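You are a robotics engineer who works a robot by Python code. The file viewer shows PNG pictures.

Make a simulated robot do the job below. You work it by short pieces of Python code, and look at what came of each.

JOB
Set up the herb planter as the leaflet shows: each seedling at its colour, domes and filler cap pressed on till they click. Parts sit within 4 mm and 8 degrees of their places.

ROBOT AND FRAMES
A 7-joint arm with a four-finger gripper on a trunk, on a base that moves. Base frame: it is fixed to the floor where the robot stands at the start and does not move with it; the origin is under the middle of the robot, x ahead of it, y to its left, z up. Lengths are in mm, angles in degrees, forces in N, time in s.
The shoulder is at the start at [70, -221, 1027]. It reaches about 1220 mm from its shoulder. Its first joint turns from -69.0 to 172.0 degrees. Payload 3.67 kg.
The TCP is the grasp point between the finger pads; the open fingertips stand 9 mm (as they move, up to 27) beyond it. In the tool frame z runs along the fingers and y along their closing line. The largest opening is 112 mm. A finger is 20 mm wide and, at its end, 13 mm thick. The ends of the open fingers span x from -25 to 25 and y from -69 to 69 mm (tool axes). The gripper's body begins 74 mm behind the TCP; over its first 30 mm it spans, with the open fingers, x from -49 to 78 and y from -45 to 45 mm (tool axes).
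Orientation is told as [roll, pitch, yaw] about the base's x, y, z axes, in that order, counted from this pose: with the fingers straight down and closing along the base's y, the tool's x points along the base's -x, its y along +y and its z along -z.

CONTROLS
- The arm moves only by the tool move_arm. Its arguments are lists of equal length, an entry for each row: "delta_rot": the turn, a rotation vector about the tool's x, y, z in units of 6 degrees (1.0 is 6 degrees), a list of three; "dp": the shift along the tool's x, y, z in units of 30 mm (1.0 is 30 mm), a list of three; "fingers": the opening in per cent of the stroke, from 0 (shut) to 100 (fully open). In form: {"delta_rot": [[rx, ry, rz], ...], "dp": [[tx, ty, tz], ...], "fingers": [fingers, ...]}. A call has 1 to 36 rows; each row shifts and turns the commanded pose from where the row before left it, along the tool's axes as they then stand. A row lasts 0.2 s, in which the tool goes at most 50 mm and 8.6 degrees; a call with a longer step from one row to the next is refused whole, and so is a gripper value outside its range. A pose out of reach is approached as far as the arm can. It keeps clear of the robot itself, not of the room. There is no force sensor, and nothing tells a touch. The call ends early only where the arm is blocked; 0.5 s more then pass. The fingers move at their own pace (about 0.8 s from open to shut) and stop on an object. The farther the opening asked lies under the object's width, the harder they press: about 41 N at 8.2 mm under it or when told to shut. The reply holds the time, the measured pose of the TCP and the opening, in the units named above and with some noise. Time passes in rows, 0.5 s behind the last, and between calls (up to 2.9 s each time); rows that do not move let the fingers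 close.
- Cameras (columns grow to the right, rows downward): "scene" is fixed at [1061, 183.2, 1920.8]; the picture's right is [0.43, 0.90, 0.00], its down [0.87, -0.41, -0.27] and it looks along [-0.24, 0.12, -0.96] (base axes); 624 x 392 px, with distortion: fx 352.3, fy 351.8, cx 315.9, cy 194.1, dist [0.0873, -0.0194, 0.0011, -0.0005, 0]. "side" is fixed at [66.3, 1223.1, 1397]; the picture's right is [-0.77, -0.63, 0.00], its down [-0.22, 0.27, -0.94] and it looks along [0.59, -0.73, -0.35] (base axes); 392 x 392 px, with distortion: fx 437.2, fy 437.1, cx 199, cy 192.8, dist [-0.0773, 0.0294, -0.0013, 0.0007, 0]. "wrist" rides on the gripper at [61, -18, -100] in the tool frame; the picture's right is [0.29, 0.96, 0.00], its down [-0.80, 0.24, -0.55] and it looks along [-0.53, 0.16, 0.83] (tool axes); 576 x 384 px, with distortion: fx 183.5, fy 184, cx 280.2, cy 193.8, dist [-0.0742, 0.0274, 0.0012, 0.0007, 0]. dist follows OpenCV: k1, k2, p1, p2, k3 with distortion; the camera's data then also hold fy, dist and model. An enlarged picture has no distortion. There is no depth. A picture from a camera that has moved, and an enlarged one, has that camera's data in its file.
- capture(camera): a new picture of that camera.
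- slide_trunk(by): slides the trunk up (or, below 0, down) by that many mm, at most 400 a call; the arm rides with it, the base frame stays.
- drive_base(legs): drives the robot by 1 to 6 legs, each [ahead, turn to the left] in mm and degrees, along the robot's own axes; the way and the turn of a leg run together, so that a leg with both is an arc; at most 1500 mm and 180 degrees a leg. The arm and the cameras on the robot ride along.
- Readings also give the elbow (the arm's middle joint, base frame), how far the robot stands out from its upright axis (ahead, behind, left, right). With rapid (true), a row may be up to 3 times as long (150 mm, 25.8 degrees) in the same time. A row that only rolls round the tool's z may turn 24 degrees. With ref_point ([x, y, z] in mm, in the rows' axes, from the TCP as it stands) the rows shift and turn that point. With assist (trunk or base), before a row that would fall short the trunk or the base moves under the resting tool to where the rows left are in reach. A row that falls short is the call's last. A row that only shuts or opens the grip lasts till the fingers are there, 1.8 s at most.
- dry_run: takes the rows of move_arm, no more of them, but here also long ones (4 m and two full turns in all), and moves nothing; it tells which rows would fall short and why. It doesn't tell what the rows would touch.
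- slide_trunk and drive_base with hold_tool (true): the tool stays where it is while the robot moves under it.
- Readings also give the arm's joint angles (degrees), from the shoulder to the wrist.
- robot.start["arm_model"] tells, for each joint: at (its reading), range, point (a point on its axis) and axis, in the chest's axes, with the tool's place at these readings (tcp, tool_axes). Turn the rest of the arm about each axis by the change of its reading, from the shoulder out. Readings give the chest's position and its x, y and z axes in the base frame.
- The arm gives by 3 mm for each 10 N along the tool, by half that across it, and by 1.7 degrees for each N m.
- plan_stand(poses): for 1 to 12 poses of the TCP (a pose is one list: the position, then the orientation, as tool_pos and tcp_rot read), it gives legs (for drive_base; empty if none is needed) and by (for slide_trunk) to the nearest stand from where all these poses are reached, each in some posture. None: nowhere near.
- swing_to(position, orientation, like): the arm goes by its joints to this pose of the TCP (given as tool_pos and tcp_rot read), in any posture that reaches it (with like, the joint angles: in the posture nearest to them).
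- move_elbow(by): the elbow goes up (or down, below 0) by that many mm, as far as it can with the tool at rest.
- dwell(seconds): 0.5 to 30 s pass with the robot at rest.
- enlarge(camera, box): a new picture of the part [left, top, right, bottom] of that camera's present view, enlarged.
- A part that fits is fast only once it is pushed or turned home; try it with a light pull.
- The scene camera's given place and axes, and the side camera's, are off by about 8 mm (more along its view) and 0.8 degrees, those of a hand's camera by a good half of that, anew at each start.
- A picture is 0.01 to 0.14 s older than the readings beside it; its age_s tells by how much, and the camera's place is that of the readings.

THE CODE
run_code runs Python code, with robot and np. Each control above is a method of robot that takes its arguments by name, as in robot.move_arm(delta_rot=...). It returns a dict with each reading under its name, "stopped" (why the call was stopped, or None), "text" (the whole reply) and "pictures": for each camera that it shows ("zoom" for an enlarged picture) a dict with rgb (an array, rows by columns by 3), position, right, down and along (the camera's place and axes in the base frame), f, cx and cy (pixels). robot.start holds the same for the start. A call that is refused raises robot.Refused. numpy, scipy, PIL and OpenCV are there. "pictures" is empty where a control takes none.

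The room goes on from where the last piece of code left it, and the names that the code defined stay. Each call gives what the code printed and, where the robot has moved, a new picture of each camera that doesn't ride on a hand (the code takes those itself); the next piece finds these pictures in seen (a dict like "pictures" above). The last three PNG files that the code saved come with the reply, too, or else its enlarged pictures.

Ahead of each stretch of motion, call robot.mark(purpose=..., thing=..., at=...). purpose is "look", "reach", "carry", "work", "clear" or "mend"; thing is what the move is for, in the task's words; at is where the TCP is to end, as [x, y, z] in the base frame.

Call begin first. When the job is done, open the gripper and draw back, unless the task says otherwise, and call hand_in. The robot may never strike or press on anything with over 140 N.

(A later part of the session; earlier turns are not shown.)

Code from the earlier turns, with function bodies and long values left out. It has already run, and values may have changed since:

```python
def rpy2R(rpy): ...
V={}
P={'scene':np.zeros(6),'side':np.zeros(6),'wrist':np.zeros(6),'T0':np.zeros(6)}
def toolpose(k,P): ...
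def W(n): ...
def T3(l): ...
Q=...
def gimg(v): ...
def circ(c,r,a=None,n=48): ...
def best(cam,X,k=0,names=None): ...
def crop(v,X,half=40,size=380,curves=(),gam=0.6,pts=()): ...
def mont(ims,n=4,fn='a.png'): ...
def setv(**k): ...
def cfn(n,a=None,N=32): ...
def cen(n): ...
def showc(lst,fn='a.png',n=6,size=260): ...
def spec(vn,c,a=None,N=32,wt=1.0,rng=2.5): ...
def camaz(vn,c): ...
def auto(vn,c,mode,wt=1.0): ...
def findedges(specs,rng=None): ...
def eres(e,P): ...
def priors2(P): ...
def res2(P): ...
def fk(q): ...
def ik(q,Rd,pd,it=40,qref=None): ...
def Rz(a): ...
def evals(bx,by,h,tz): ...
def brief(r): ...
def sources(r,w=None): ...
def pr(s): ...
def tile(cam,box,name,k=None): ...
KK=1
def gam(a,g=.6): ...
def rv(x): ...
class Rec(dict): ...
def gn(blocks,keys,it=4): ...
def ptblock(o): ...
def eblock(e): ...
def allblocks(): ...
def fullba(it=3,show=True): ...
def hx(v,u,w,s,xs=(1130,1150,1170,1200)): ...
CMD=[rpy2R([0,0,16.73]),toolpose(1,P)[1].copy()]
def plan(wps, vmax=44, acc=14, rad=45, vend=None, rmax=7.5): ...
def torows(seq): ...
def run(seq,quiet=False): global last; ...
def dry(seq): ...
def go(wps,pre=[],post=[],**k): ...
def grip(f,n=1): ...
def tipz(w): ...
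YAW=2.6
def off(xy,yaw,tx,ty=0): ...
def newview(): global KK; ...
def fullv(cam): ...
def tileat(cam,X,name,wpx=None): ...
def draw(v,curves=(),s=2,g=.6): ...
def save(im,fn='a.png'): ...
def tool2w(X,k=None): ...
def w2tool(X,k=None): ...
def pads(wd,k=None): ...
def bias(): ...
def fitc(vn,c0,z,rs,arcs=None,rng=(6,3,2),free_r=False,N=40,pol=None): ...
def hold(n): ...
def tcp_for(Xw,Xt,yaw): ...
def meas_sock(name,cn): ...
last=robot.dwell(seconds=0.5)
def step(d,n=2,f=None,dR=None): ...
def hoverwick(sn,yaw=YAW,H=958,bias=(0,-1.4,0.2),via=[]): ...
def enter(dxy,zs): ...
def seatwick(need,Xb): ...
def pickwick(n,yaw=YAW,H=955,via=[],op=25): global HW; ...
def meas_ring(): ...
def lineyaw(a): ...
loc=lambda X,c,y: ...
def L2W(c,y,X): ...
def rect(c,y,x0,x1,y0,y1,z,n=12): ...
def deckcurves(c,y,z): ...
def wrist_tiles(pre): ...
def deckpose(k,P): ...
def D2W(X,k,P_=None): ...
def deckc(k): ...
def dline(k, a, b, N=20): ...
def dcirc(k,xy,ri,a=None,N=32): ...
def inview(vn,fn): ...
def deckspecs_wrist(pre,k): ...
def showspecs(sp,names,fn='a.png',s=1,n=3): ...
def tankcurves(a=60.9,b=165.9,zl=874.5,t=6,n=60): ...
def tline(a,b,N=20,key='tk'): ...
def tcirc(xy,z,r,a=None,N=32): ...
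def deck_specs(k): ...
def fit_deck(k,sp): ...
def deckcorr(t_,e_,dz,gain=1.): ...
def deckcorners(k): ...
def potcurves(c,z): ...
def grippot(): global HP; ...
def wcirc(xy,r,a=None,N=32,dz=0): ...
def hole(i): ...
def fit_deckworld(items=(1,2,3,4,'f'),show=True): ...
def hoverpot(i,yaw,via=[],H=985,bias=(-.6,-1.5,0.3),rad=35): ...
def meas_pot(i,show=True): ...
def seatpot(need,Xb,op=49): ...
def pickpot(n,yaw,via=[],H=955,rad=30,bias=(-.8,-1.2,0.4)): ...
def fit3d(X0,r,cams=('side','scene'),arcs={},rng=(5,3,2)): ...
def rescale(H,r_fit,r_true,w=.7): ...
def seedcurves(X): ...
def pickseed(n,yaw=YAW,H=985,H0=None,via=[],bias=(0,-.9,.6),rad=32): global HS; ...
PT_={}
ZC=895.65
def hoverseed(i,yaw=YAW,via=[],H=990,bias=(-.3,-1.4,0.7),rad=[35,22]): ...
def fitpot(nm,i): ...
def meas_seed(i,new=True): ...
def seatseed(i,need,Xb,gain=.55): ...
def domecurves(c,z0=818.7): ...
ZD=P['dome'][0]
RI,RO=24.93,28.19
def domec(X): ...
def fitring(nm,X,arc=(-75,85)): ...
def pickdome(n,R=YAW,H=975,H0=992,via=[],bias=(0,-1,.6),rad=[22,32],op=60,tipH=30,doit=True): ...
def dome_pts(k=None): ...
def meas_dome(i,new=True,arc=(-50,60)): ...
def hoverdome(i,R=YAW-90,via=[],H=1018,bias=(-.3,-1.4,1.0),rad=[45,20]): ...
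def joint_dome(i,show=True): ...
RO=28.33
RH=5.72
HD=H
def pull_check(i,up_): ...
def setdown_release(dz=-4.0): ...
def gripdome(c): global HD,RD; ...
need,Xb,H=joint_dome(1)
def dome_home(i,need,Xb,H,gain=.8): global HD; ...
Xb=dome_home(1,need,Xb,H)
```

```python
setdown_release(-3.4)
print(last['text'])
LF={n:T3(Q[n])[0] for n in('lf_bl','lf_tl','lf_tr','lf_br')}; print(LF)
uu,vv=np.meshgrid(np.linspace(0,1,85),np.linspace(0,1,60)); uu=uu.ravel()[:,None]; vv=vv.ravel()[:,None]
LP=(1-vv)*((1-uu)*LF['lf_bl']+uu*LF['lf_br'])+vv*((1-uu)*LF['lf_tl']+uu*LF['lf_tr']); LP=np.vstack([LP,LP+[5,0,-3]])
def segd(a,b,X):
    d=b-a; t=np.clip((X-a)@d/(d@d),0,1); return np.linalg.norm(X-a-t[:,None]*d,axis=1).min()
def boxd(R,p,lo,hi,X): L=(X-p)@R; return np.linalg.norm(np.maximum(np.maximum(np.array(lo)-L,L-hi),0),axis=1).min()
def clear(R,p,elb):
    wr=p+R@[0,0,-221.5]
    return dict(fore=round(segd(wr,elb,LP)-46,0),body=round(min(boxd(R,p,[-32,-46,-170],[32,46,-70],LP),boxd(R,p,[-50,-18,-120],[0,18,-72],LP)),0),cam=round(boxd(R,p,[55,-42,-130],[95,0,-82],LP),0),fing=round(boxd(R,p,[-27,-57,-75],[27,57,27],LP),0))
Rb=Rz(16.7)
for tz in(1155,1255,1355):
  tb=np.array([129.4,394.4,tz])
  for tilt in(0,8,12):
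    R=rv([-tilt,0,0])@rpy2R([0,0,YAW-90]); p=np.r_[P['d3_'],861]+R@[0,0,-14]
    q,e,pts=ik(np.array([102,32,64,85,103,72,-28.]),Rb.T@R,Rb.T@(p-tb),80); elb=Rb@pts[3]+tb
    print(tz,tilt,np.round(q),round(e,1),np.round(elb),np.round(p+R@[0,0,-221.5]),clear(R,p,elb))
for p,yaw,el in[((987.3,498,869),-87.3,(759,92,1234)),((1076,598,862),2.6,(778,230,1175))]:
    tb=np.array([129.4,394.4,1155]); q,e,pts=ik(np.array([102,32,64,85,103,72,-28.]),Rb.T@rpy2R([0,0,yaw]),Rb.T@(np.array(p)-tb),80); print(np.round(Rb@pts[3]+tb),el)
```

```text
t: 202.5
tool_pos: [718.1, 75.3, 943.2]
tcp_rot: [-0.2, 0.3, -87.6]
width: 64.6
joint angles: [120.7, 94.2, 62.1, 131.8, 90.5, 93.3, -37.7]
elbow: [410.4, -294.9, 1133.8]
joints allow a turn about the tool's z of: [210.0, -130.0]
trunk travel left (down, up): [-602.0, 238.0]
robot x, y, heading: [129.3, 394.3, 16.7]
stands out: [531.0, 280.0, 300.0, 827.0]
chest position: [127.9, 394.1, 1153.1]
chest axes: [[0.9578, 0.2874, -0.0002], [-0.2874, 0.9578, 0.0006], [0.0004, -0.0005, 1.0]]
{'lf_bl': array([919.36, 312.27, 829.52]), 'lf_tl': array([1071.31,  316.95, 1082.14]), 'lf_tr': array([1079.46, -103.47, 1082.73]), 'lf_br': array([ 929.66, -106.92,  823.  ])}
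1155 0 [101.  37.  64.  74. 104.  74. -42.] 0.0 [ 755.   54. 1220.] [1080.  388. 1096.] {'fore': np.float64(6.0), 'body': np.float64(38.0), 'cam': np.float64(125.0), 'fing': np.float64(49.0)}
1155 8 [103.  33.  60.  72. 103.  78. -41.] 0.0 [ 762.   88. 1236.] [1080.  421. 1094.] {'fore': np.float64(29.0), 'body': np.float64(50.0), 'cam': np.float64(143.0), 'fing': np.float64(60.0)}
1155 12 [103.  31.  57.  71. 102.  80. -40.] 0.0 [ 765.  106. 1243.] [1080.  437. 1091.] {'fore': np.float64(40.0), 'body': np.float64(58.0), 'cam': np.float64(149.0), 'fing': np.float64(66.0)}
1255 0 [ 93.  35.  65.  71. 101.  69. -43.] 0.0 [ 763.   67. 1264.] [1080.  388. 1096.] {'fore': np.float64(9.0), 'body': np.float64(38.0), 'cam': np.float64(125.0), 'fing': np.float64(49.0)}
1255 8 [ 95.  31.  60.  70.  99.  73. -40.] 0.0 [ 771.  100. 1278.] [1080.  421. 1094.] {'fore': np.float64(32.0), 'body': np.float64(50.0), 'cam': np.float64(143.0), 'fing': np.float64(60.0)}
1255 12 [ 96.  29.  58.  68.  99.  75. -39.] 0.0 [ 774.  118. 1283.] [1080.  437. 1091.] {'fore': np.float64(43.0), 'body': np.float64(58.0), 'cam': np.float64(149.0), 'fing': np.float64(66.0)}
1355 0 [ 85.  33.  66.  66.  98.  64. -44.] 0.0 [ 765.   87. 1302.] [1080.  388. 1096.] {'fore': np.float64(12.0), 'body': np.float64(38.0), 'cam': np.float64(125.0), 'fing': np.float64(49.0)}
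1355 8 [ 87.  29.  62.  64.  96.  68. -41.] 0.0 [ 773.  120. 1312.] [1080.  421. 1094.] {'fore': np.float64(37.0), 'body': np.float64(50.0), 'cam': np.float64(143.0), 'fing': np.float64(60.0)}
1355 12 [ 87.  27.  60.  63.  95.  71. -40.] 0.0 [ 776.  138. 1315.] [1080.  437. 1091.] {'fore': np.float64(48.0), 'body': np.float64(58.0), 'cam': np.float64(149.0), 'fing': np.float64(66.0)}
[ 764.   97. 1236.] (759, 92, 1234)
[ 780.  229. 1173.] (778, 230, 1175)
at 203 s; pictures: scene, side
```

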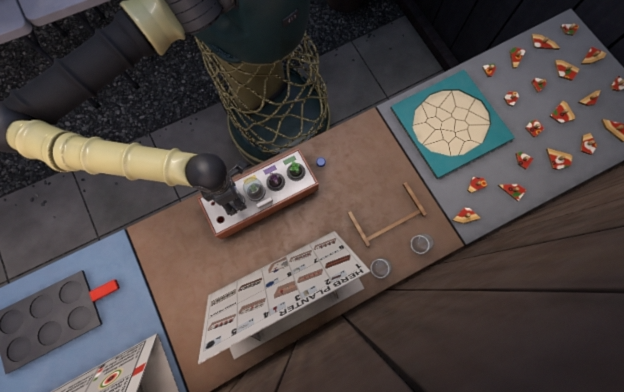

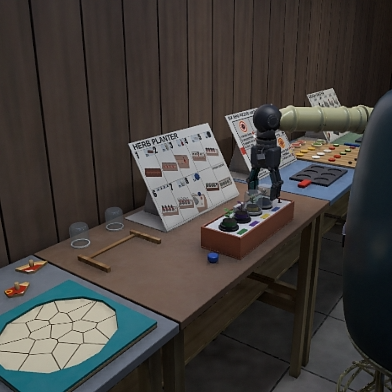

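```python
def pathclear(seq):
    q=np.array(last['joint angles']); tb=np.array([129.4,394.4,1154]); m={}
    for p,R,f in seq:
        q,e,pts=ik(q,Rb.T@R,Rb.T@(p-tb),6); c=clear(R,p,Rb@pts[3]+tb)
        for k_ in c: m[k_]=min(m.get(k_,999),float(c[k_]))
    return m
RT=rv([-7,0,0])@rpy2R([0,0,YAW-90])
tgt=np.r_[P['d3_'],818.7+43]+RT@[0,0,-13.5]-[-.3,-1.5,.3]; print(tgt)
wps=[(np.r_[CMD[1][:2],1012],None,None),([930,400,1005],RT,60),(np.r_[tgt[:2]+[0,3],965],None,60),(tgt,None,None)]
seq=plan(wps,rad=[25,80,35]); m=pathclear(seq); print(len(seq),m,dry(seq))
if m['fore']>20:
    robot.mark(purpose='reach',thing='dome',at=tgt.tolist()); run(seq)
    newview(); nm='wdm%d'%KK; X=np.r_[P['d3_'],ZD]; z=tileat('wrist',X,nm,150)
    c,r_,e=fitring(nm,X); print('before grip',w2tool(np.r_[c,ZD]),w2tool(np.r_[c,818.7+43]),e); save(draw(z,domec(np.r_[c,ZD]),1.5))
    zs=tileat('side',np.r_[P['d3_'],980],'tmp',170); save(draw(zs,[],2),'b.png')
```

```text
[1079.99  391.14  874.8 ]
21 {'fore': 27.0, 'body': 37.0, 'cam': 140.0, 'fing': 41.0} every row is in reach
rows 21 t 207.2 stopped None cmd [1079.99  391.14  874.8 ] [ -0.32  -6.99 -87.38] w 66.9 q [99.5, 34.2, 65.6, 72.2, 99.3, 80.0, -40.2] elbow [758.9, 76.3, 1213.7]
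   read [ 2.51 -0.94  0.9 ] [ 0.09 -0.01 -0.22]  fk [ 0.06  0.3  -0.29] [ 0.11 -0.05 -0.26]
view 82 est-cmd [ 1.06 -0.18  0.13] [ 0.11 -0.11 -0.24] cam [ 0.17  0.4  -0.58]
before grip [ 2.7  -2.2  50.43] [-1.75 -2.33 13.55] 0.21
at 207 s; pictures: scene, side, a.png, b.png
```

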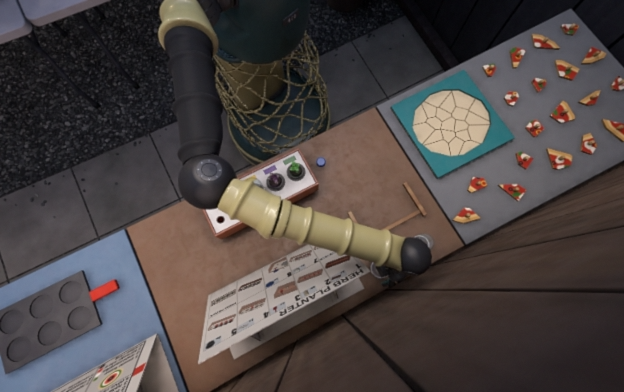

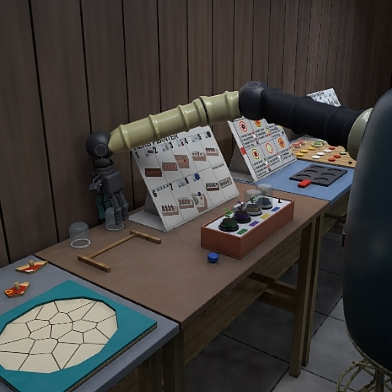

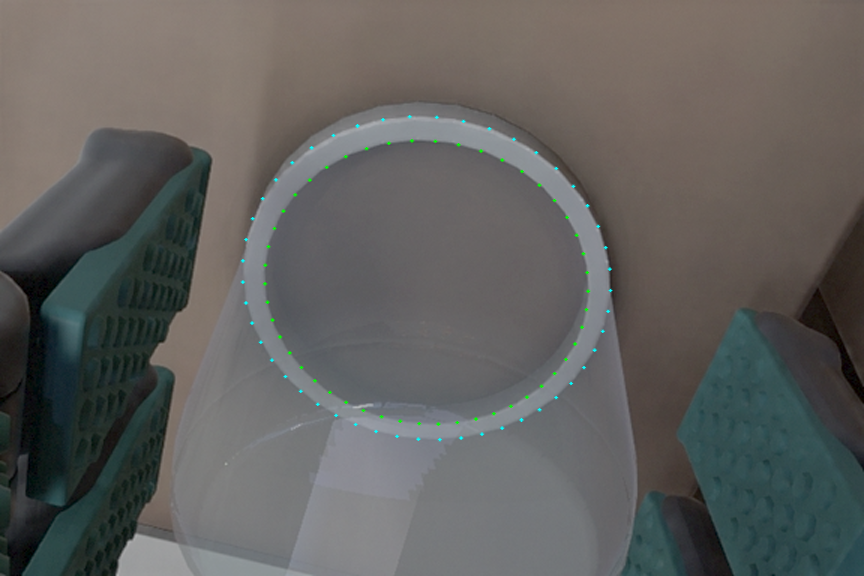

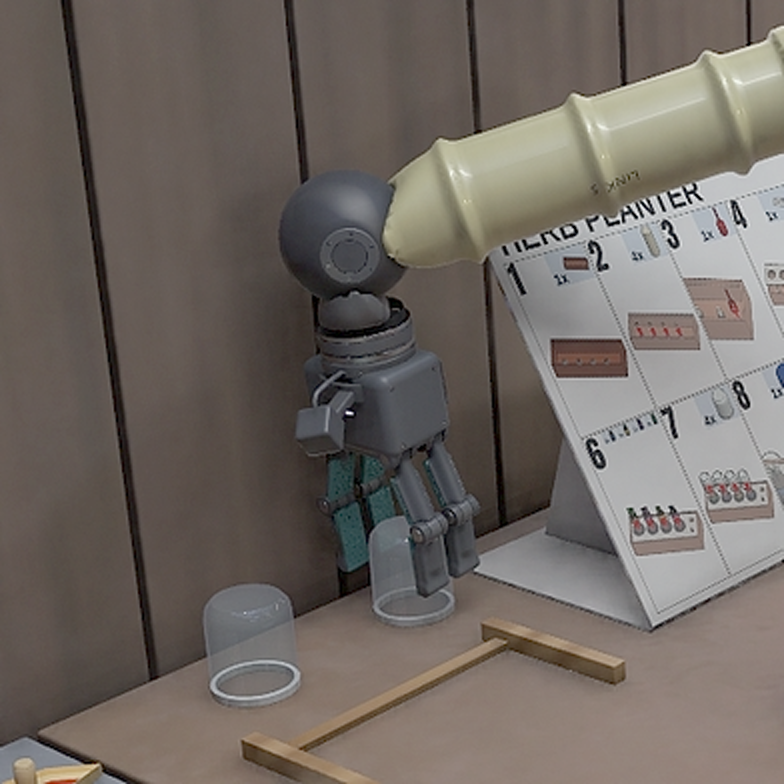

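```python
d=np.array([-1.9,-1.3,0]); run([(CMD[1]+d,CMD[0].copy(),56),(CMD[1]+d,CMD[0].copy(),55)])
c0=c.copy()
def gripdome(c):
    global HD,RD
    run(grip(38)); newview(); nm='wdm%d'%KK; X=np.r_[c,ZD]; z=tileat('wrist',X,nm,150)
    c,r_,e=fitc(nm,X,[ZD,ZD],[RI,RO],[[(-75,85)],[(-75,85)]],rng=(8,5,3,2),N=60); c,r_,e=fitc(nm,np.r_[c,ZD],[ZD],[RO],None,rng=(3,2),free_r=True,N=72)
    HD=rescale(w2tool(np.r_[c,ZD]),r_[0],RO,.6); RD=toolpose(KK,P)[0].T; print('in hand',HD,r_,e,c)
    save(draw(z,domec(tool2w(HD)),1.5))
gripdome(c)
X=np.r_[c,835]; zs=tileat('side',X,'tmp'); save(crop(zs,X,45,600,curves=[circ(np.r_[P['d3_'],ZD],RO)[0],circ(np.r_[P['d3_'],ZD-RH],RO)[0]],gam=.5),'b.png')
```

```text
rows 2 t 207.6 stopped None cmd [1078.09  389.84  874.8 ] [ -0.32  -6.99 -87.38] w 61.9 q [99.7, 34.5, 65.6, 72.8, 99.2, 79.9, -39.9] elbow [757.4, 73.8, 1215.6]
   read [ 0.81 -0.74  0.8 ] [ 0.19 -0.01 -0.32]  fk [-0.07  0.85  1.41] [ 0.23 -0.19 -0.26]
rows 1 t 208.2 stopped None cmd [1078.09  389.84  874.8 ] [ -0.32  -6.99 -87.38] w 55.1 q [99.6, 34.5, 65.6, 72.7, 99.2, 79.9, -40.0] elbow [757.4, 73.8, 1215.6]
   read [ 1.31 -0.94  0.6 ] [ 0.19 -0.01 -0.32]  fk [0.25 0.34 0.04] [ 0.19 -0.12 -0.25]
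view 83 est-cmd [ 0.57 -0.3   0.13] [ 0.19 -0.04 -0.28] cam [-0.29 -0.31 -0.65]
in hand [ 3.81  0.25 50.49] [28.26] 0.14 [1078.73  387.46]
at 208 s; pictures: scene, side, a.png, b.png
```

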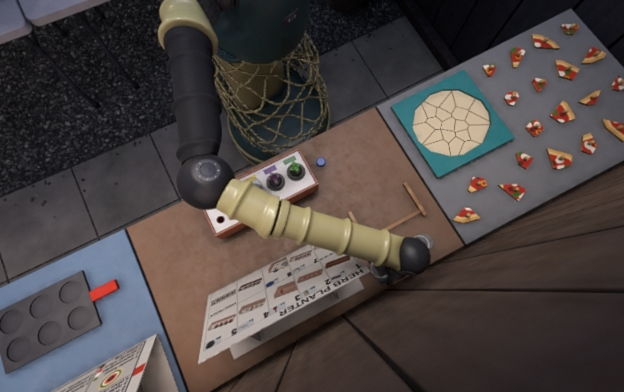

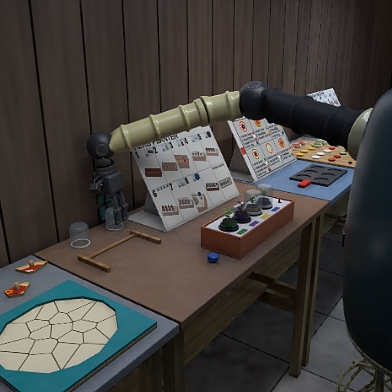

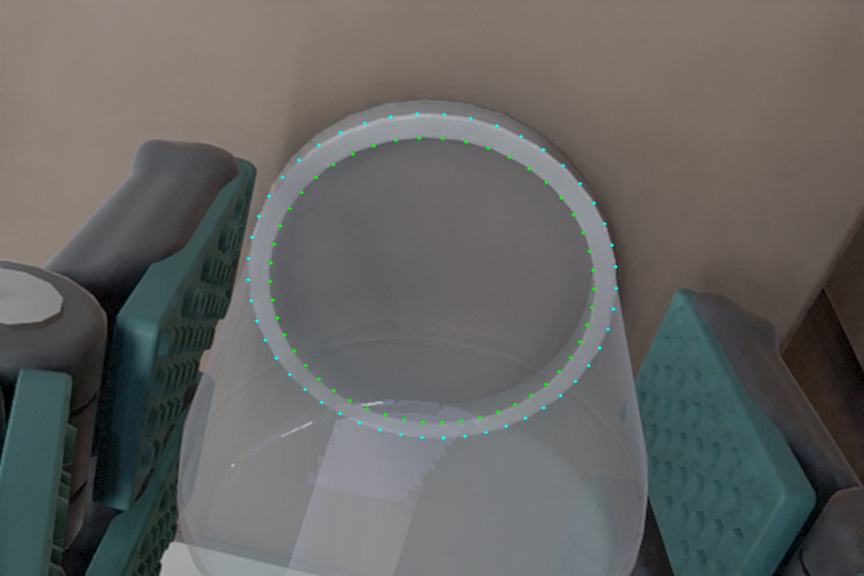

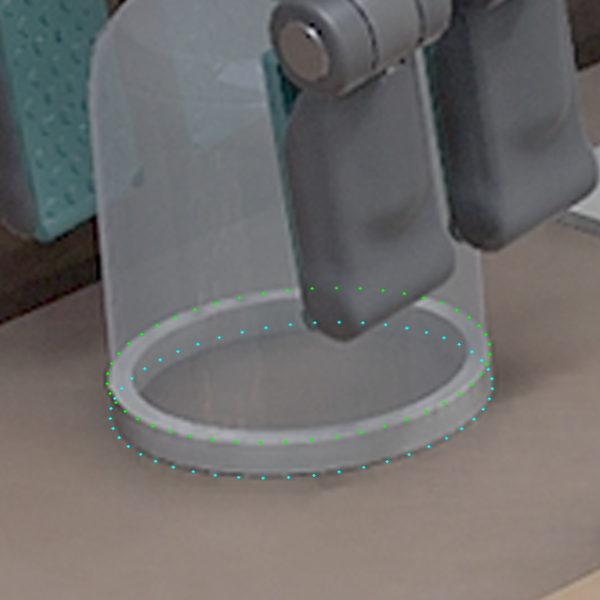

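```python
via=[([930,395,1018],None,None)]
seq=plan([(np.r_[CMD[1][:2],995],None,None)]+via+[(np.r_[PT_[3][:2],1026],None,None)],rad=[55,80]); m=pathclear(seq); print(m)
if m['fore']>20:
    need,Xb=hoverdome(3,RT,via=via,H=995,bias=(-.3,-.8,1.2),rad=[55,80,18]) if False else (None,None)
    tgt=np.r_[PT_[3][:2],ZC+3.8+RH]-RT@HD-[-.3,-.8,1.2]
    robot.mark(purpose='carry',thing='dome',at=(tgt-[0,0,11.5]).tolist())
    go([(np.r_[CMD[1][:2],995],None,None)]+via+[(np.r_[tgt[:2],1026],None,None),(tgt,None,None)],rad=[55,80,20],vend=(14,7))
    meas_dome(3); need,Xb,H=joint_dome(3)
```

```text
{'fore': 29.0, 'body': 32.0, 'cam': 137.0, 'fing': 44.0}
rows 20 t 212.6 stopped None cmd [713.62 213.86 954.55] [ -0.32  -6.99 -87.38] w 55.1 q [118.6, 72.5, 61.4, 134.3, 93.7, 90.3, -16.2] elbow [562.7, -213.6, 1227.1]
   read [-0.32  1.64  0.85] [-0.01  0.18 -0.34]  fk [-1.4   0.73  1.72] [ 0.01  0.2  -0.23]
view 84 est-cmd [-0.84  0.9   1.01] [-0.02  0.21 -0.27] cam [-0.76 -0.26 -0.11]
slip [0.03 0.01] 0.12 axis [0. 0. 1.]
pot [712.49 210.67] [713.4  210.7  895.72] 0.14 bottom [712.64 212.36 899.26] need(wrist) [-0.18 -1.71]
joint: dome [713.6  212.14 904.73] [0.18 0.29 0.16] pot [713.35 210.56] rad [28.37 25.    5.76] T [ 0.87 -0.18 -0.25] in hand [ 3.75  0.32 50.49] [ 3.81  0.25 50.49] bottom z 898.98 need [-0.24 -1.58]
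at 213 s; pictures: scene, side, b.png
```

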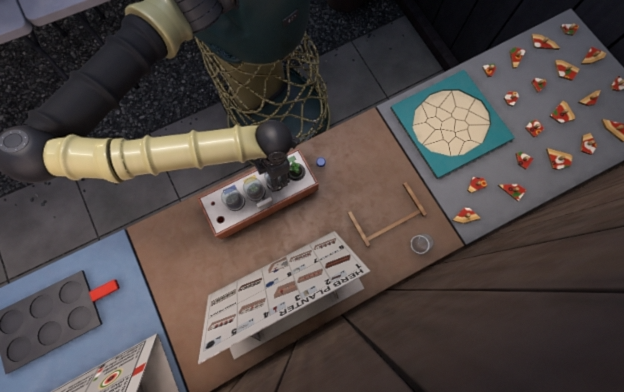

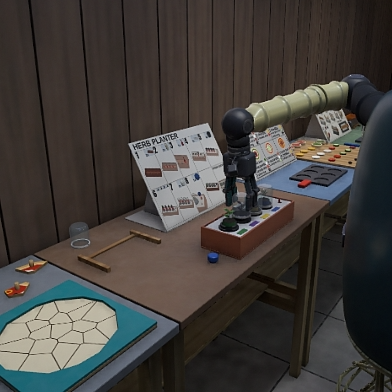

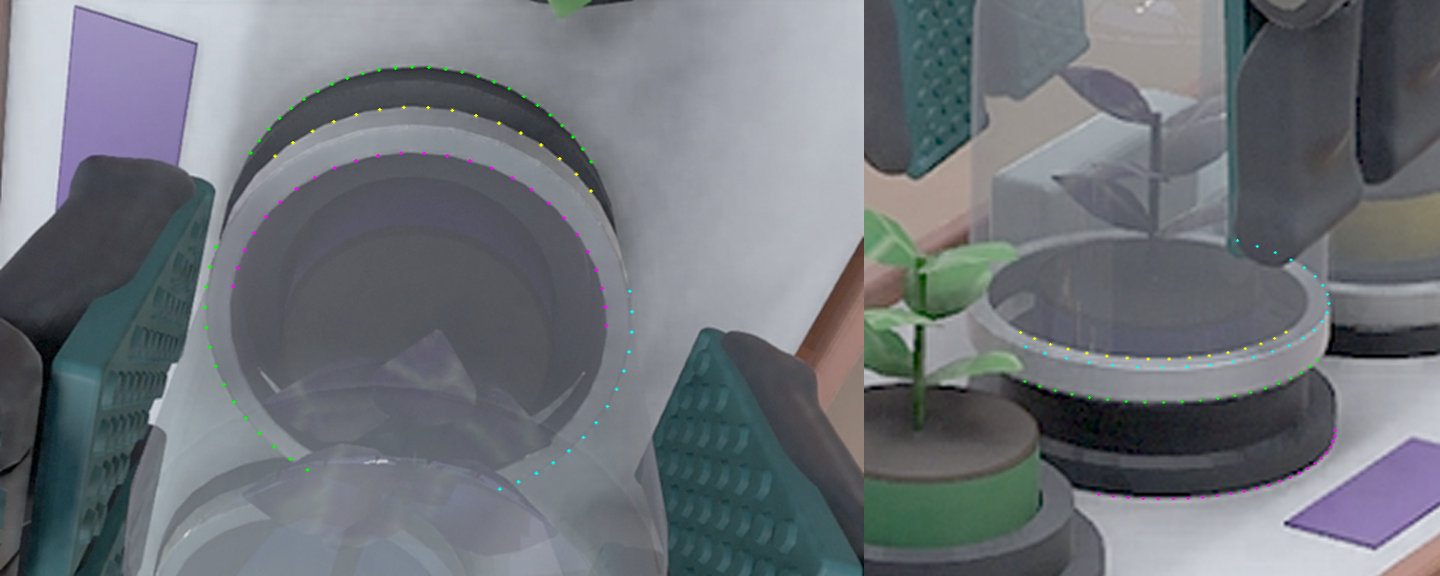

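```python
Xb=dome_home(3,need,Xb,H,gain=.6)
if Xb is not None and Xb[2]<ZC-8+.8: pull_check(3,10.8)
```

```text
rows 2 t 213.2 stopped None cmd [713.47 212.92 952.52] [ -0.32  -6.99 -87.38] w 55.1 q [118.5, 72.8, 61.3, 134.4, 93.4, 90.3, -16.3] elbow [562.4, -217.0, 1224.5]
   read [-0.07 -0.82  1.48] [-0.01  0.18 -0.34]  fk [-1.47 -0.15  1.78] [-0.02  0.17 -0.27]
view 85 est-cmd [-1.15 -0.28  1.42] [ 0.02  0.17 -0.26] cam [-2.67  0.51  0.59]
slip [-0.06  0.08] 0.11 axis [0. 0. 1.]
pot [712.68 209.78] [713.4  210.7  895.72] 0.18 bottom [712.29 210.21 897.66] need(wrist) [ 0.44 -0.51]
joint: dome [713.04 210.7  902.66] [0.18 0.28 0.16] pot [713.37 210.51] rad [28.38 25.01  5.76] T [ 0.73  0.55 -0.57] in hand [ 3.7   0.31 50.63] [ 3.75  0.32 50.49] bottom z 896.9 need [ 0.33 -0.19]
rows 4 t 214.3 stopped None cmd [713.67 212.8  943.27] [ -0.32  -6.99 -87.38] w 55.1 q [117.9, 72.8, 60.7, 134.4, 92.5, 89.4, -16.3] elbow [563.2, -213.7, 1221.1]
   read [ 0.23 -1.    0.33] [ 0.18  0.19 -0.24]  fk [-1.42  0.    2.32] [ 0.15  0.15 -0.22]
view 86 est-cmd [-0.75 -0.23  1.09] [ 0.17  0.16 -0.21] cam [-1.36  0.84  0.16]
slip [-0.08  0.08] 0.1 axis [0. 0. 1.]
pot [712.88 210.3 ] [713.4  210.7  895.72] 0.19 bottom [712.9  210.22 887.93] need(wrist) [ 0.06 -0.  ]
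joint: dome [713.41 210.4  893.82] [0.18 0.29 0.16] pot [713.41 210.39] rad [28.33 24.99  5.76] T [ 0.53  0.07 -0.06] in hand [ 3.78  0.28 50.39] [ 3.7   0.31 50.63] bottom z 888.06 need [-0.   -0.01]
rows 3 t 215.1 stopped None cmd [713.67 212.79 936.27] [ -0.32  -6.99 -87.38] w 55.1 q [117.9, 72.5, 60.6, 134.3, 92.4, 89.3, -16.2] elbow [560.0, -214.1, 1224.9]
   read [-1.57 -0.09  7.63] [-0.01  0.08 -0.23]  fk [-0.37 -0.02  9.34] [ 0.05 -0.01 -0.16]
view 87 est-cmd [-1.15  0.17  8.35] [ 0.01  0.05 -0.19] cam [-1.86  1.07  7.8 ]
slip [-0.12  0.11] 0.05 axis [0. 0. 1.]
pot [712.62 210.43] [713.4  210.7  895.72] 0.18 bottom [712.61 210.46 888.19] need(wrist) [ 0.14 -0.13]
joint: dome [713.62 211.   893.69] [0.18 0.28 0.16] pot [713.62 210.98] rad [28.34 25.    5.74] T [ 1.02  0.45 -0.3 ] in hand [ 3.76  0.3  50.54] [ 3.7   0.31 50.63] bottom z 887.94 need [-0.   -0.02]
rows 2 t 215.8 stopped None cmd [713.67 212.79 947.07] [ -0.32  -6.99 -87.38] w 55.1 q [118.3, 72.7, 60.6, 134.3, 92.8, 89.6, -16.4] elbow [563.7, -215.3, 1226.5]
   read [-1.07 -0.89 -0.87] [ 0.08  0.18 -0.24]  fk [-0.26 -0.2  -0.57] [ 0.06  0.17 -0.18]
view 88 est-cmd [-0.96 -0.58 -0.78] [ 0.03  0.22 -0.22] cam [-2.12 -0.73 -1.03]
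dome bottom [712.63 209.73 889.86]
at 216 s; pictures: scene, side, b.png, c.png
```

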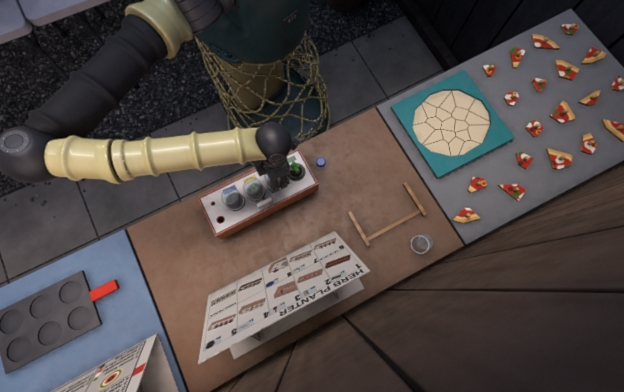

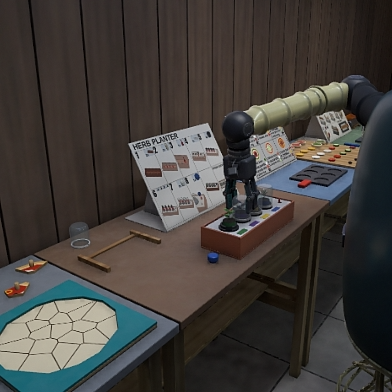

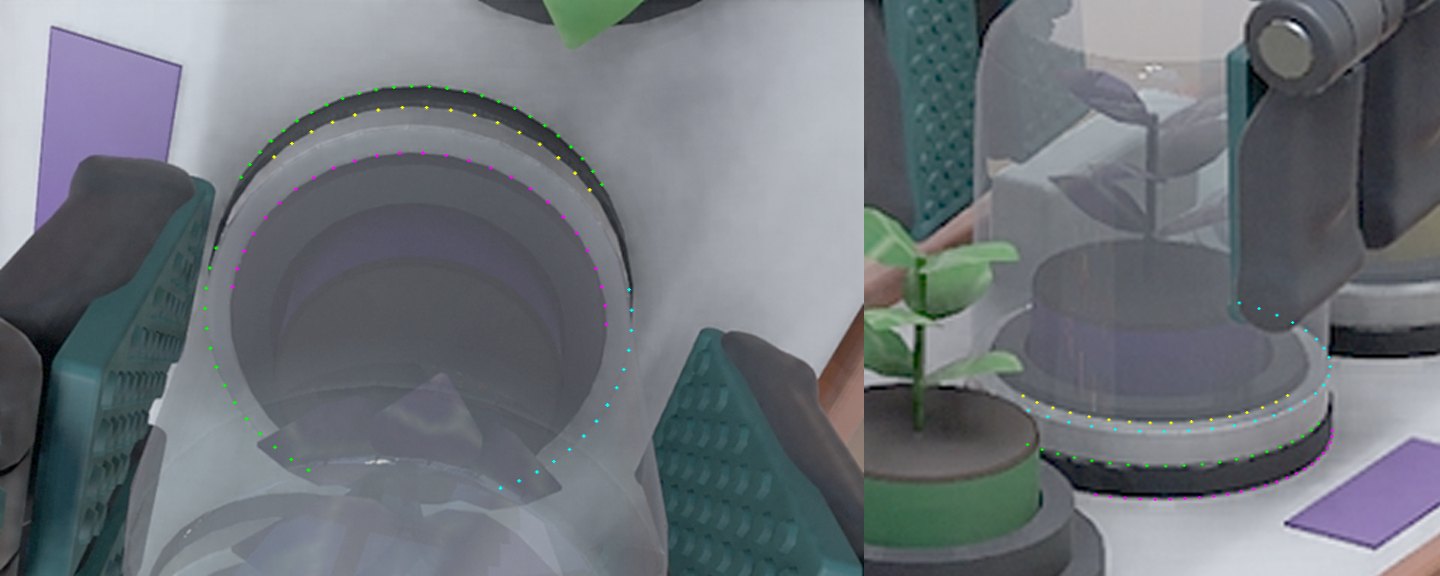

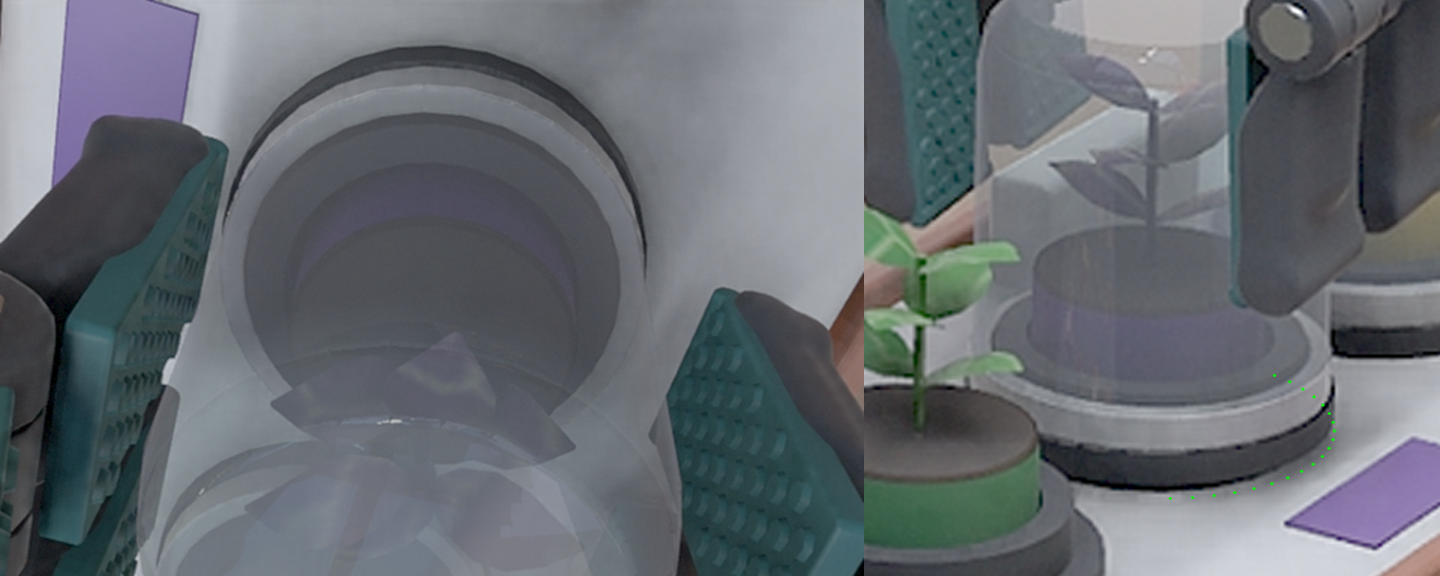

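```python
setdown_release(-4.0)
tgt=np.r_[P['d4_'],875]
m=pathclear(plan([(np.r_[CMD[1][:2],1012],None,None),(np.r_[tgt[:2],970],YAW-90,60),(tgt,None,None)],rad=[25,35])); print(m)
if min(m.values())>20: pickdome('d4',YAW-90,H=980,H0=1012,rad=[25,35],bias=(0.6,-.8,.3))
```

```text
{'fore': 100.0, 'body': 95.0, 'cam': 189.0, 'fing': 56.0}
rows 20 t 221.2 stopped None cmd [1067.18  533.66  874.62] [  0.    0.  -87.4] w 65.9 q [97.5, 24.5, 68.8, 66.8, 103.5, 76.4, -36.3] elbow [777.6, 165.3, 1203.2]
   read [ 1.12 -0.56  1.28] [-0.2  -0.01 -0.2 ]  fk [0.52 0.58 1.59] [-0.17 -0.12 -0.16]
view 89 est-cmd [ 0.6  -0.08  1.31] [-0.18 -0.08 -0.17] cam [-0.29 -0.45  0.82]
before grip [-1.   -0.81 51.39] 0.24
rows 1 t 221.8 stopped None cmd [1067.18  533.66  874.62] [  0.    0.  -87.4] w 54.9 q [97.5, 24.6, 68.8, 66.9, 103.6, 76.4, -36.3] elbow [774.5, 164.7, 1202.7]
   read [-0.38 -0.66  2.28] [-0.1 -0.  -0.2]  fk [-0.07 -0.09  1.6 ] [-0.1  -0.02 -0.19]
view 90 est-cmd [-0.59 -0.37  1.86] [-0.15 -0.03 -0.19] cam [-2.02 -0.37  1.56]
in hand [-1.29 -0.25 51.96] [28.32] 0.17 [1066.42  531.87]
at 222 s; pictures: scene, side, a.png
```

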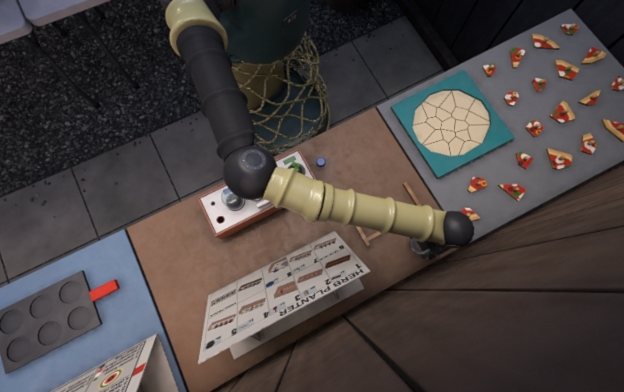

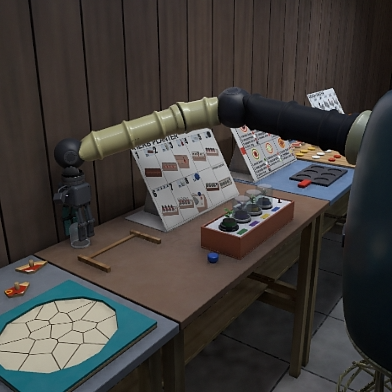

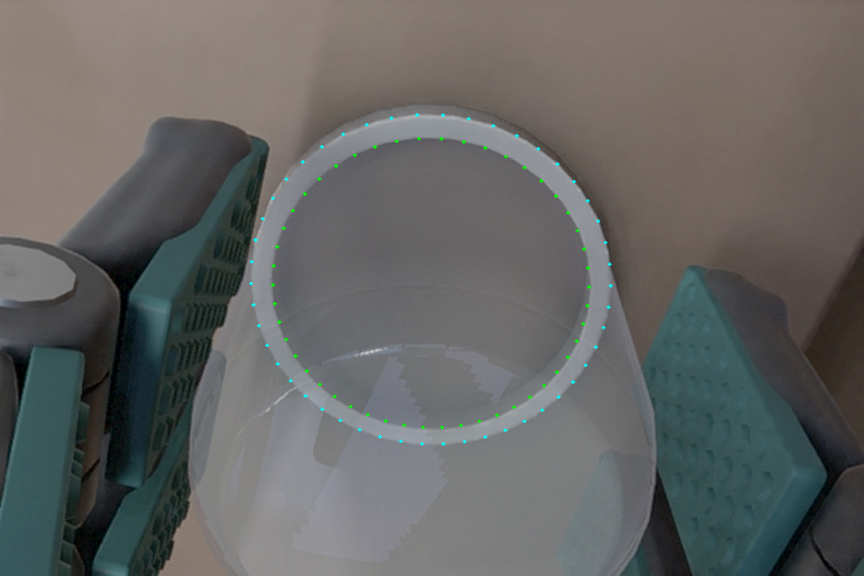

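```python
Rm=rpy2R([0,0,YAW-90]); tgt=np.r_[PT_[4][:2],ZC+3.2+RH]-Rm@HD-[-.2,-.3,1.0]
robot.mark(purpose='carry',thing='dome',at=(tgt-[0,0,11]).tolist())
go([(np.r_[CMD[1][:2],975],None,None),(np.r_[tgt[:2],1026],None,None),(tgt,None,None)],rad=[55,20],vend=(14,7))
meas_dome(4); need,Xb,H=joint_dome(4)
Xb=dome_home(4,need,Xb,H,gain=.65)
if Xb is not None and Xb[2]<ZC-8+.8: pull_check(4,10.8)
```

```text
rows 20 t 226.2 stopped None cmd [710.69 282.1  955.53] [  0.    0.  -87.4] w 54.9 q [115.7, 67.1, 64.7, 134.2, 95.9, 82.4, -11.3] elbow [598.5, -183.1, 1239.3]
   read [-0.99  0.2   1.67] [-0.1 -0.1 -0.2]  fk [-1.54  1.16  0.62] [-0.13 -0.11 -0.06]
view 91 est-cmd [-1.35  0.96  0.91] [-0.14 -0.11 -0.16] cam [-1.66  2.09  0.  ]
slip [-0.04  0.08] 0.22 axis [-0. -0.  1.]
pot [709.31 280.16] [710.3  280.5  895.73] 0.17 bottom [709.26 281.64 898.77] need(wrist) [ 0.09 -1.57]
joint: dome [710.11 281.93 904.46] [0.17 0.26 0.15] pot [710.13 280.45] rad [28.34 25.01  5.75] T [ 0.83  0.25 -0.19] in hand [-1.25 -0.22 51.8 ] [-1.29 -0.25 51.96] bottom z 898.71 need [ 0.02 -1.48]
rows 2 t 226.9 stopped None cmd [710.71 281.14 953.77] [  0.    0.  -87.4] w 54.9 q [115.6, 67.5, 64.5, 134.1, 95.7, 82.4, -11.6] elbow [599.0, -180.7, 1237.4]
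   read [-0.01 -1.34  1.23] [-0.1 -0.1 -0.2]  fk [-0.33 -1.05 -0.01] [-0.14 -0.01 -0.22]
view 92 est-cmd [-0.32 -1.16  0.32] [-0.14 -0.09 -0.19] cam [-0.92 -1.02 -0.82]
slip [-0.11  0.12] 0.13 axis [-0. -0.  1.]
pot [709.7  279.81] [710.3  280.5  895.73] 0.17 bottom [710.32 278.6  896.58] need(wrist) [-0.5   1.09]
joint: dome [710.7 279.2 902.6] [0.17 0.26 0.15] pot [710.14 280.31] rad [28.3  24.98  5.74] T [0.42 0.52 0.14] in hand [-1.17 -0.25 51.63] [-1.25 -0.22 51.8 ] bottom z 896.86 need [-0.56  1.11]
still off
at 227 s; pictures: scene, side, b.png
```

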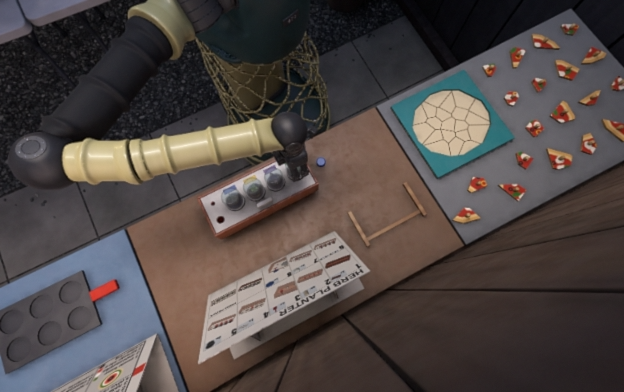

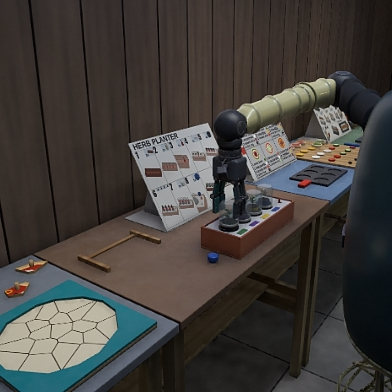

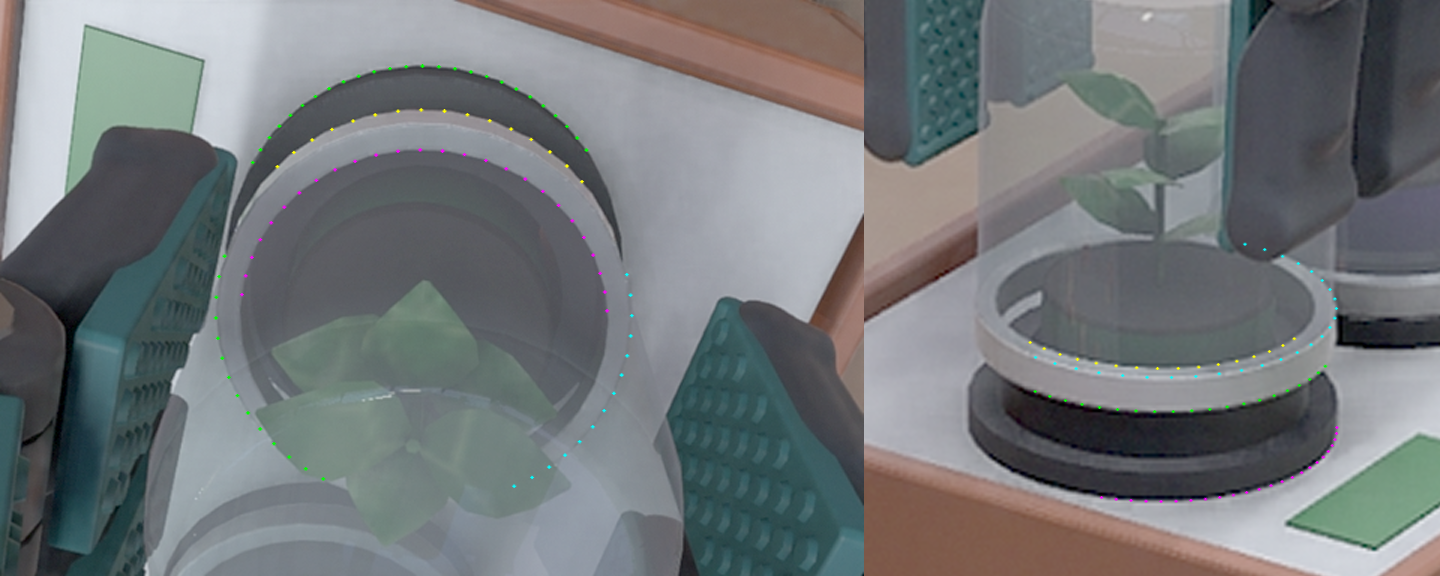

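```python
HD=dome_pts and w2tool(P['_d'])
run(step([-0.3,0.45,-0.3],1)); meas_dome(4); need,Xb,H=joint_dome(4)
if np.linalg.norm(need)<.75:
    Xb=dome_home(4,need*min(1,.44/np.linalg.norm(need)),Xb,H)
    if Xb is not None and Xb[2]<ZC-8+.8: pull_check(4,10.8)
```

```text
rows 1 t 227.4 stopped None cmd [710.41 281.59 953.47] [  0.    0.  -87.4] w 54.9 q [115.6, 67.3, 64.5, 134.1, 95.7, 82.3, -11.5] elbow [600.0, -183.0, 1239.5]
   read [ 0.89 -1.49  1.03] [-0.2  -0.11 -0.2 ]  fk [-0.12  0.02  0.48] [-0.13 -0.06 -0.14]
view 93 est-cmd [ 0.06 -0.67  0.59] [-0.21 -0.04 -0.17] cam [-1.22 -0.42 -0.05]
slip [-0.06  0.08] 0.15 axis [-0.  0.  1.]
pot [709.94 279.81] [710.3  280.5  895.73] 0.17 bottom [710.31 279.54 896.72] need(wrist) [-0.3   0.19]
joint: dome [710.5  279.98 902.3 ] [0.17 0.26 0.15] pot [710.12 280.31] rad [28.33 25.    5.74] T [ 0.18  0.47 -0.08] in hand [-1.2  -0.24 51.69] [-1.17 -0.25 51.63] bottom z 896.56 need [-0.37  0.33]
rows 4 t 228.5 stopped None cmd [710.21 281.76 944.57] [  0.    0.  -87.4] w 54.9 q [115.0, 67.1, 64.0, 134.1, 94.9, 81.6, -11.3] elbow [599.9, -180.2, 1239.1]
   read [-0.41  0.04  1.53] [-0.2  -0.01 -0.2 ]  fk [0.   0.86 1.3 ] [-0.11 -0.02 -0.13]
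view 94 est-cmd [-0.37  0.5   1.12] [-0.17 -0.02 -0.19] cam [-1.05  0.68 -0.04]
slip [-0.1   0.13] 0.19 axis [0. 0. 1.]
pot [709.56 280.76] [710.3  280.5  895.73] 0.18 bottom [709.66 280.89 888.28] need(wrist) [-0.01 -0.25]
joint: dome [710.39 280.98 894.17] [0.17 0.26 0.15] pot [710.32 280.79] rad [28.27 24.99  5.75] T [0.76 0.05 0.09] in hand [-1.16 -0.28 51.62] [-1.2  -0.24 51.69] bottom z 888.42 need [-0.07 -0.19]
rows 3 t 229.3 stopped None cmd [710.18 281.68 937.57] [  0.    0.  -87.4] w 54.9 q [114.9, 67.1, 63.9, 134.0, 94.9, 81.5, -11.4] elbow [599.9, -180.2, 1239.1]
   read [-0.48  0.12  8.13] [-0.1 -0.  -0.2]  fk [0.82 0.46 7.95] [-0.1   0.08 -0.15]
view 95 est-cmd [-0.09  0.38  7.74] [-0.1   0.01 -0.2 ] cam [-1.15  0.74  6.55]
slip [-0.05  0.1 ] 0.14 axis [ 0. -0.  1.]
pot [709.92 280.76] [710.3  280.5  895.73] 0.15 bottom [709.88 280.76 887.9 ] need(wrist) [ 0.09 -0.1 ]
joint: dome [710.39 281.05 893.68] [0.17 0.26 0.15] pot [710.43 281.04] rad [28.29 25.01  5.76] T [ 0.52  0.27 -0.03] in hand [-1.18 -0.26 51.6 ] [-1.2  -0.24 51.69] bottom z 887.92 need [ 0.04 -0.01]
rows 2 t 230.1 stopped None cmd [710.18 281.68 948.37] [  0.    0.  -87.4] w 54.9 q [115.4, 67.2, 63.9, 134.3, 95.1, 81.8, -11.2] elbow [601.5, -180.5, 1236.5]
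   read [-1.18  1.12 -0.97] [-0.1 -0.1 -0.2]  fk [-1.51 -0.11  0.15] [-0.2  -0.05 -0.17]
view 96 est-cmd [-1.6   0.59 -0.32] [-0.16 -0.07 -0.18] cam [-2.61  0.92  0.05]
dome bottom [708.46 280.91 890.64]
at 230 s; pictures: scene, side, b.png, c.png
```

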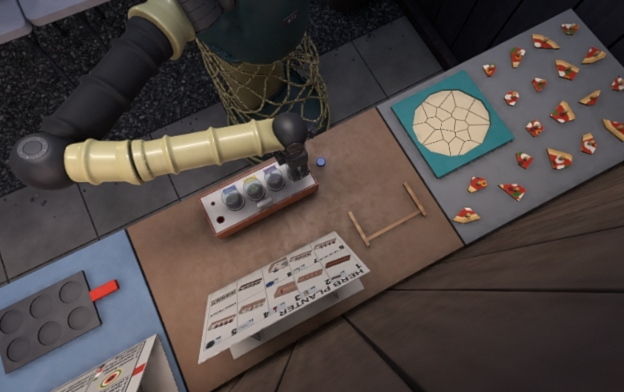

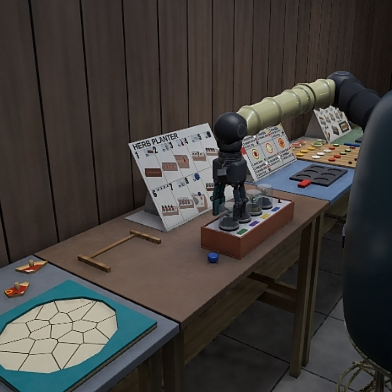

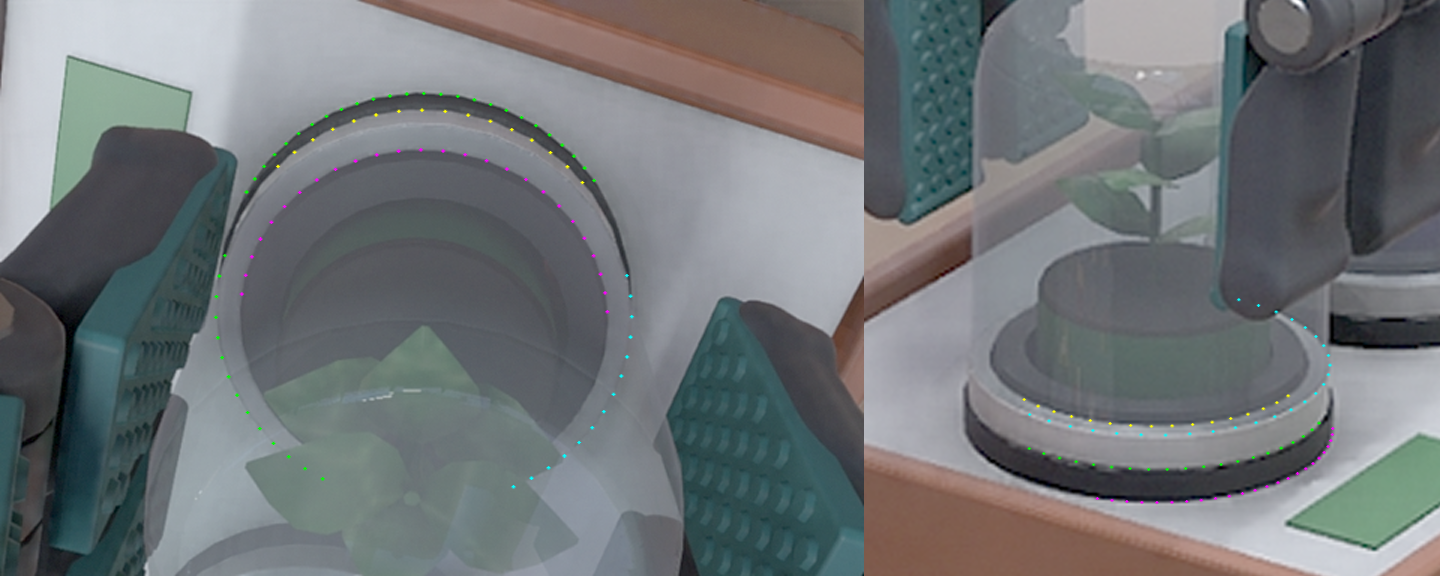

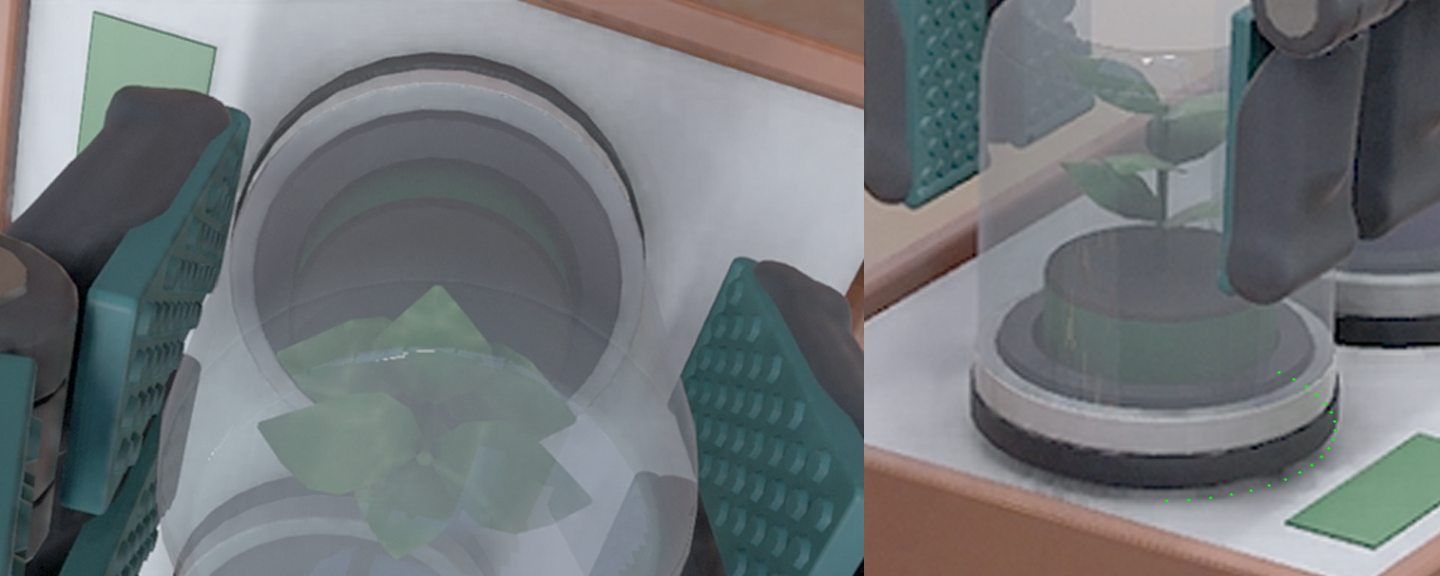

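```python
setdown_release(-4.5)
X0=np.r_[P['cap_']+[1,.3],839.5]
Xc,e=fit3d(X0,13.0); print(Xc,e)
def capcurves(X): return [circ(X,13,n=32)[0],circ(X-[0,0,2],15,n=32)[0],circ(X-[0,0,14],15,n=32)[0],circ(np.r_[X[:2],818.7],11,n=32)[0]]
ims=[crop(V['f3'+c],Xc-[0,0,10],22,520,curves=capcurves(Xc),gam=.45) for c in('side','scene')]
ims.append(crop(V['w0a'],Xc-[0,0,10],22,520,curves=capcurves(Xc),gam=.45))
FH,e=fit3d(L2W(P['dw'],P['dw'][2],[28,-138,882.6]),11.78,arcs={'scene':(-80,80)}); print(FH,e)
ims+=[crop(V['f3'+c],FH,40,520,curves=[circ(FH,11.78,n=24)[0]],gam=.7) for c in('side','scene')]
mont(ims,3)
```

```text
[696.28 372.56 839.64] [0.14, 0.78]
[749.84  15.84 884.22] [0.0, 0.07]
at 231 s; pictures: scene, side, a.png
```

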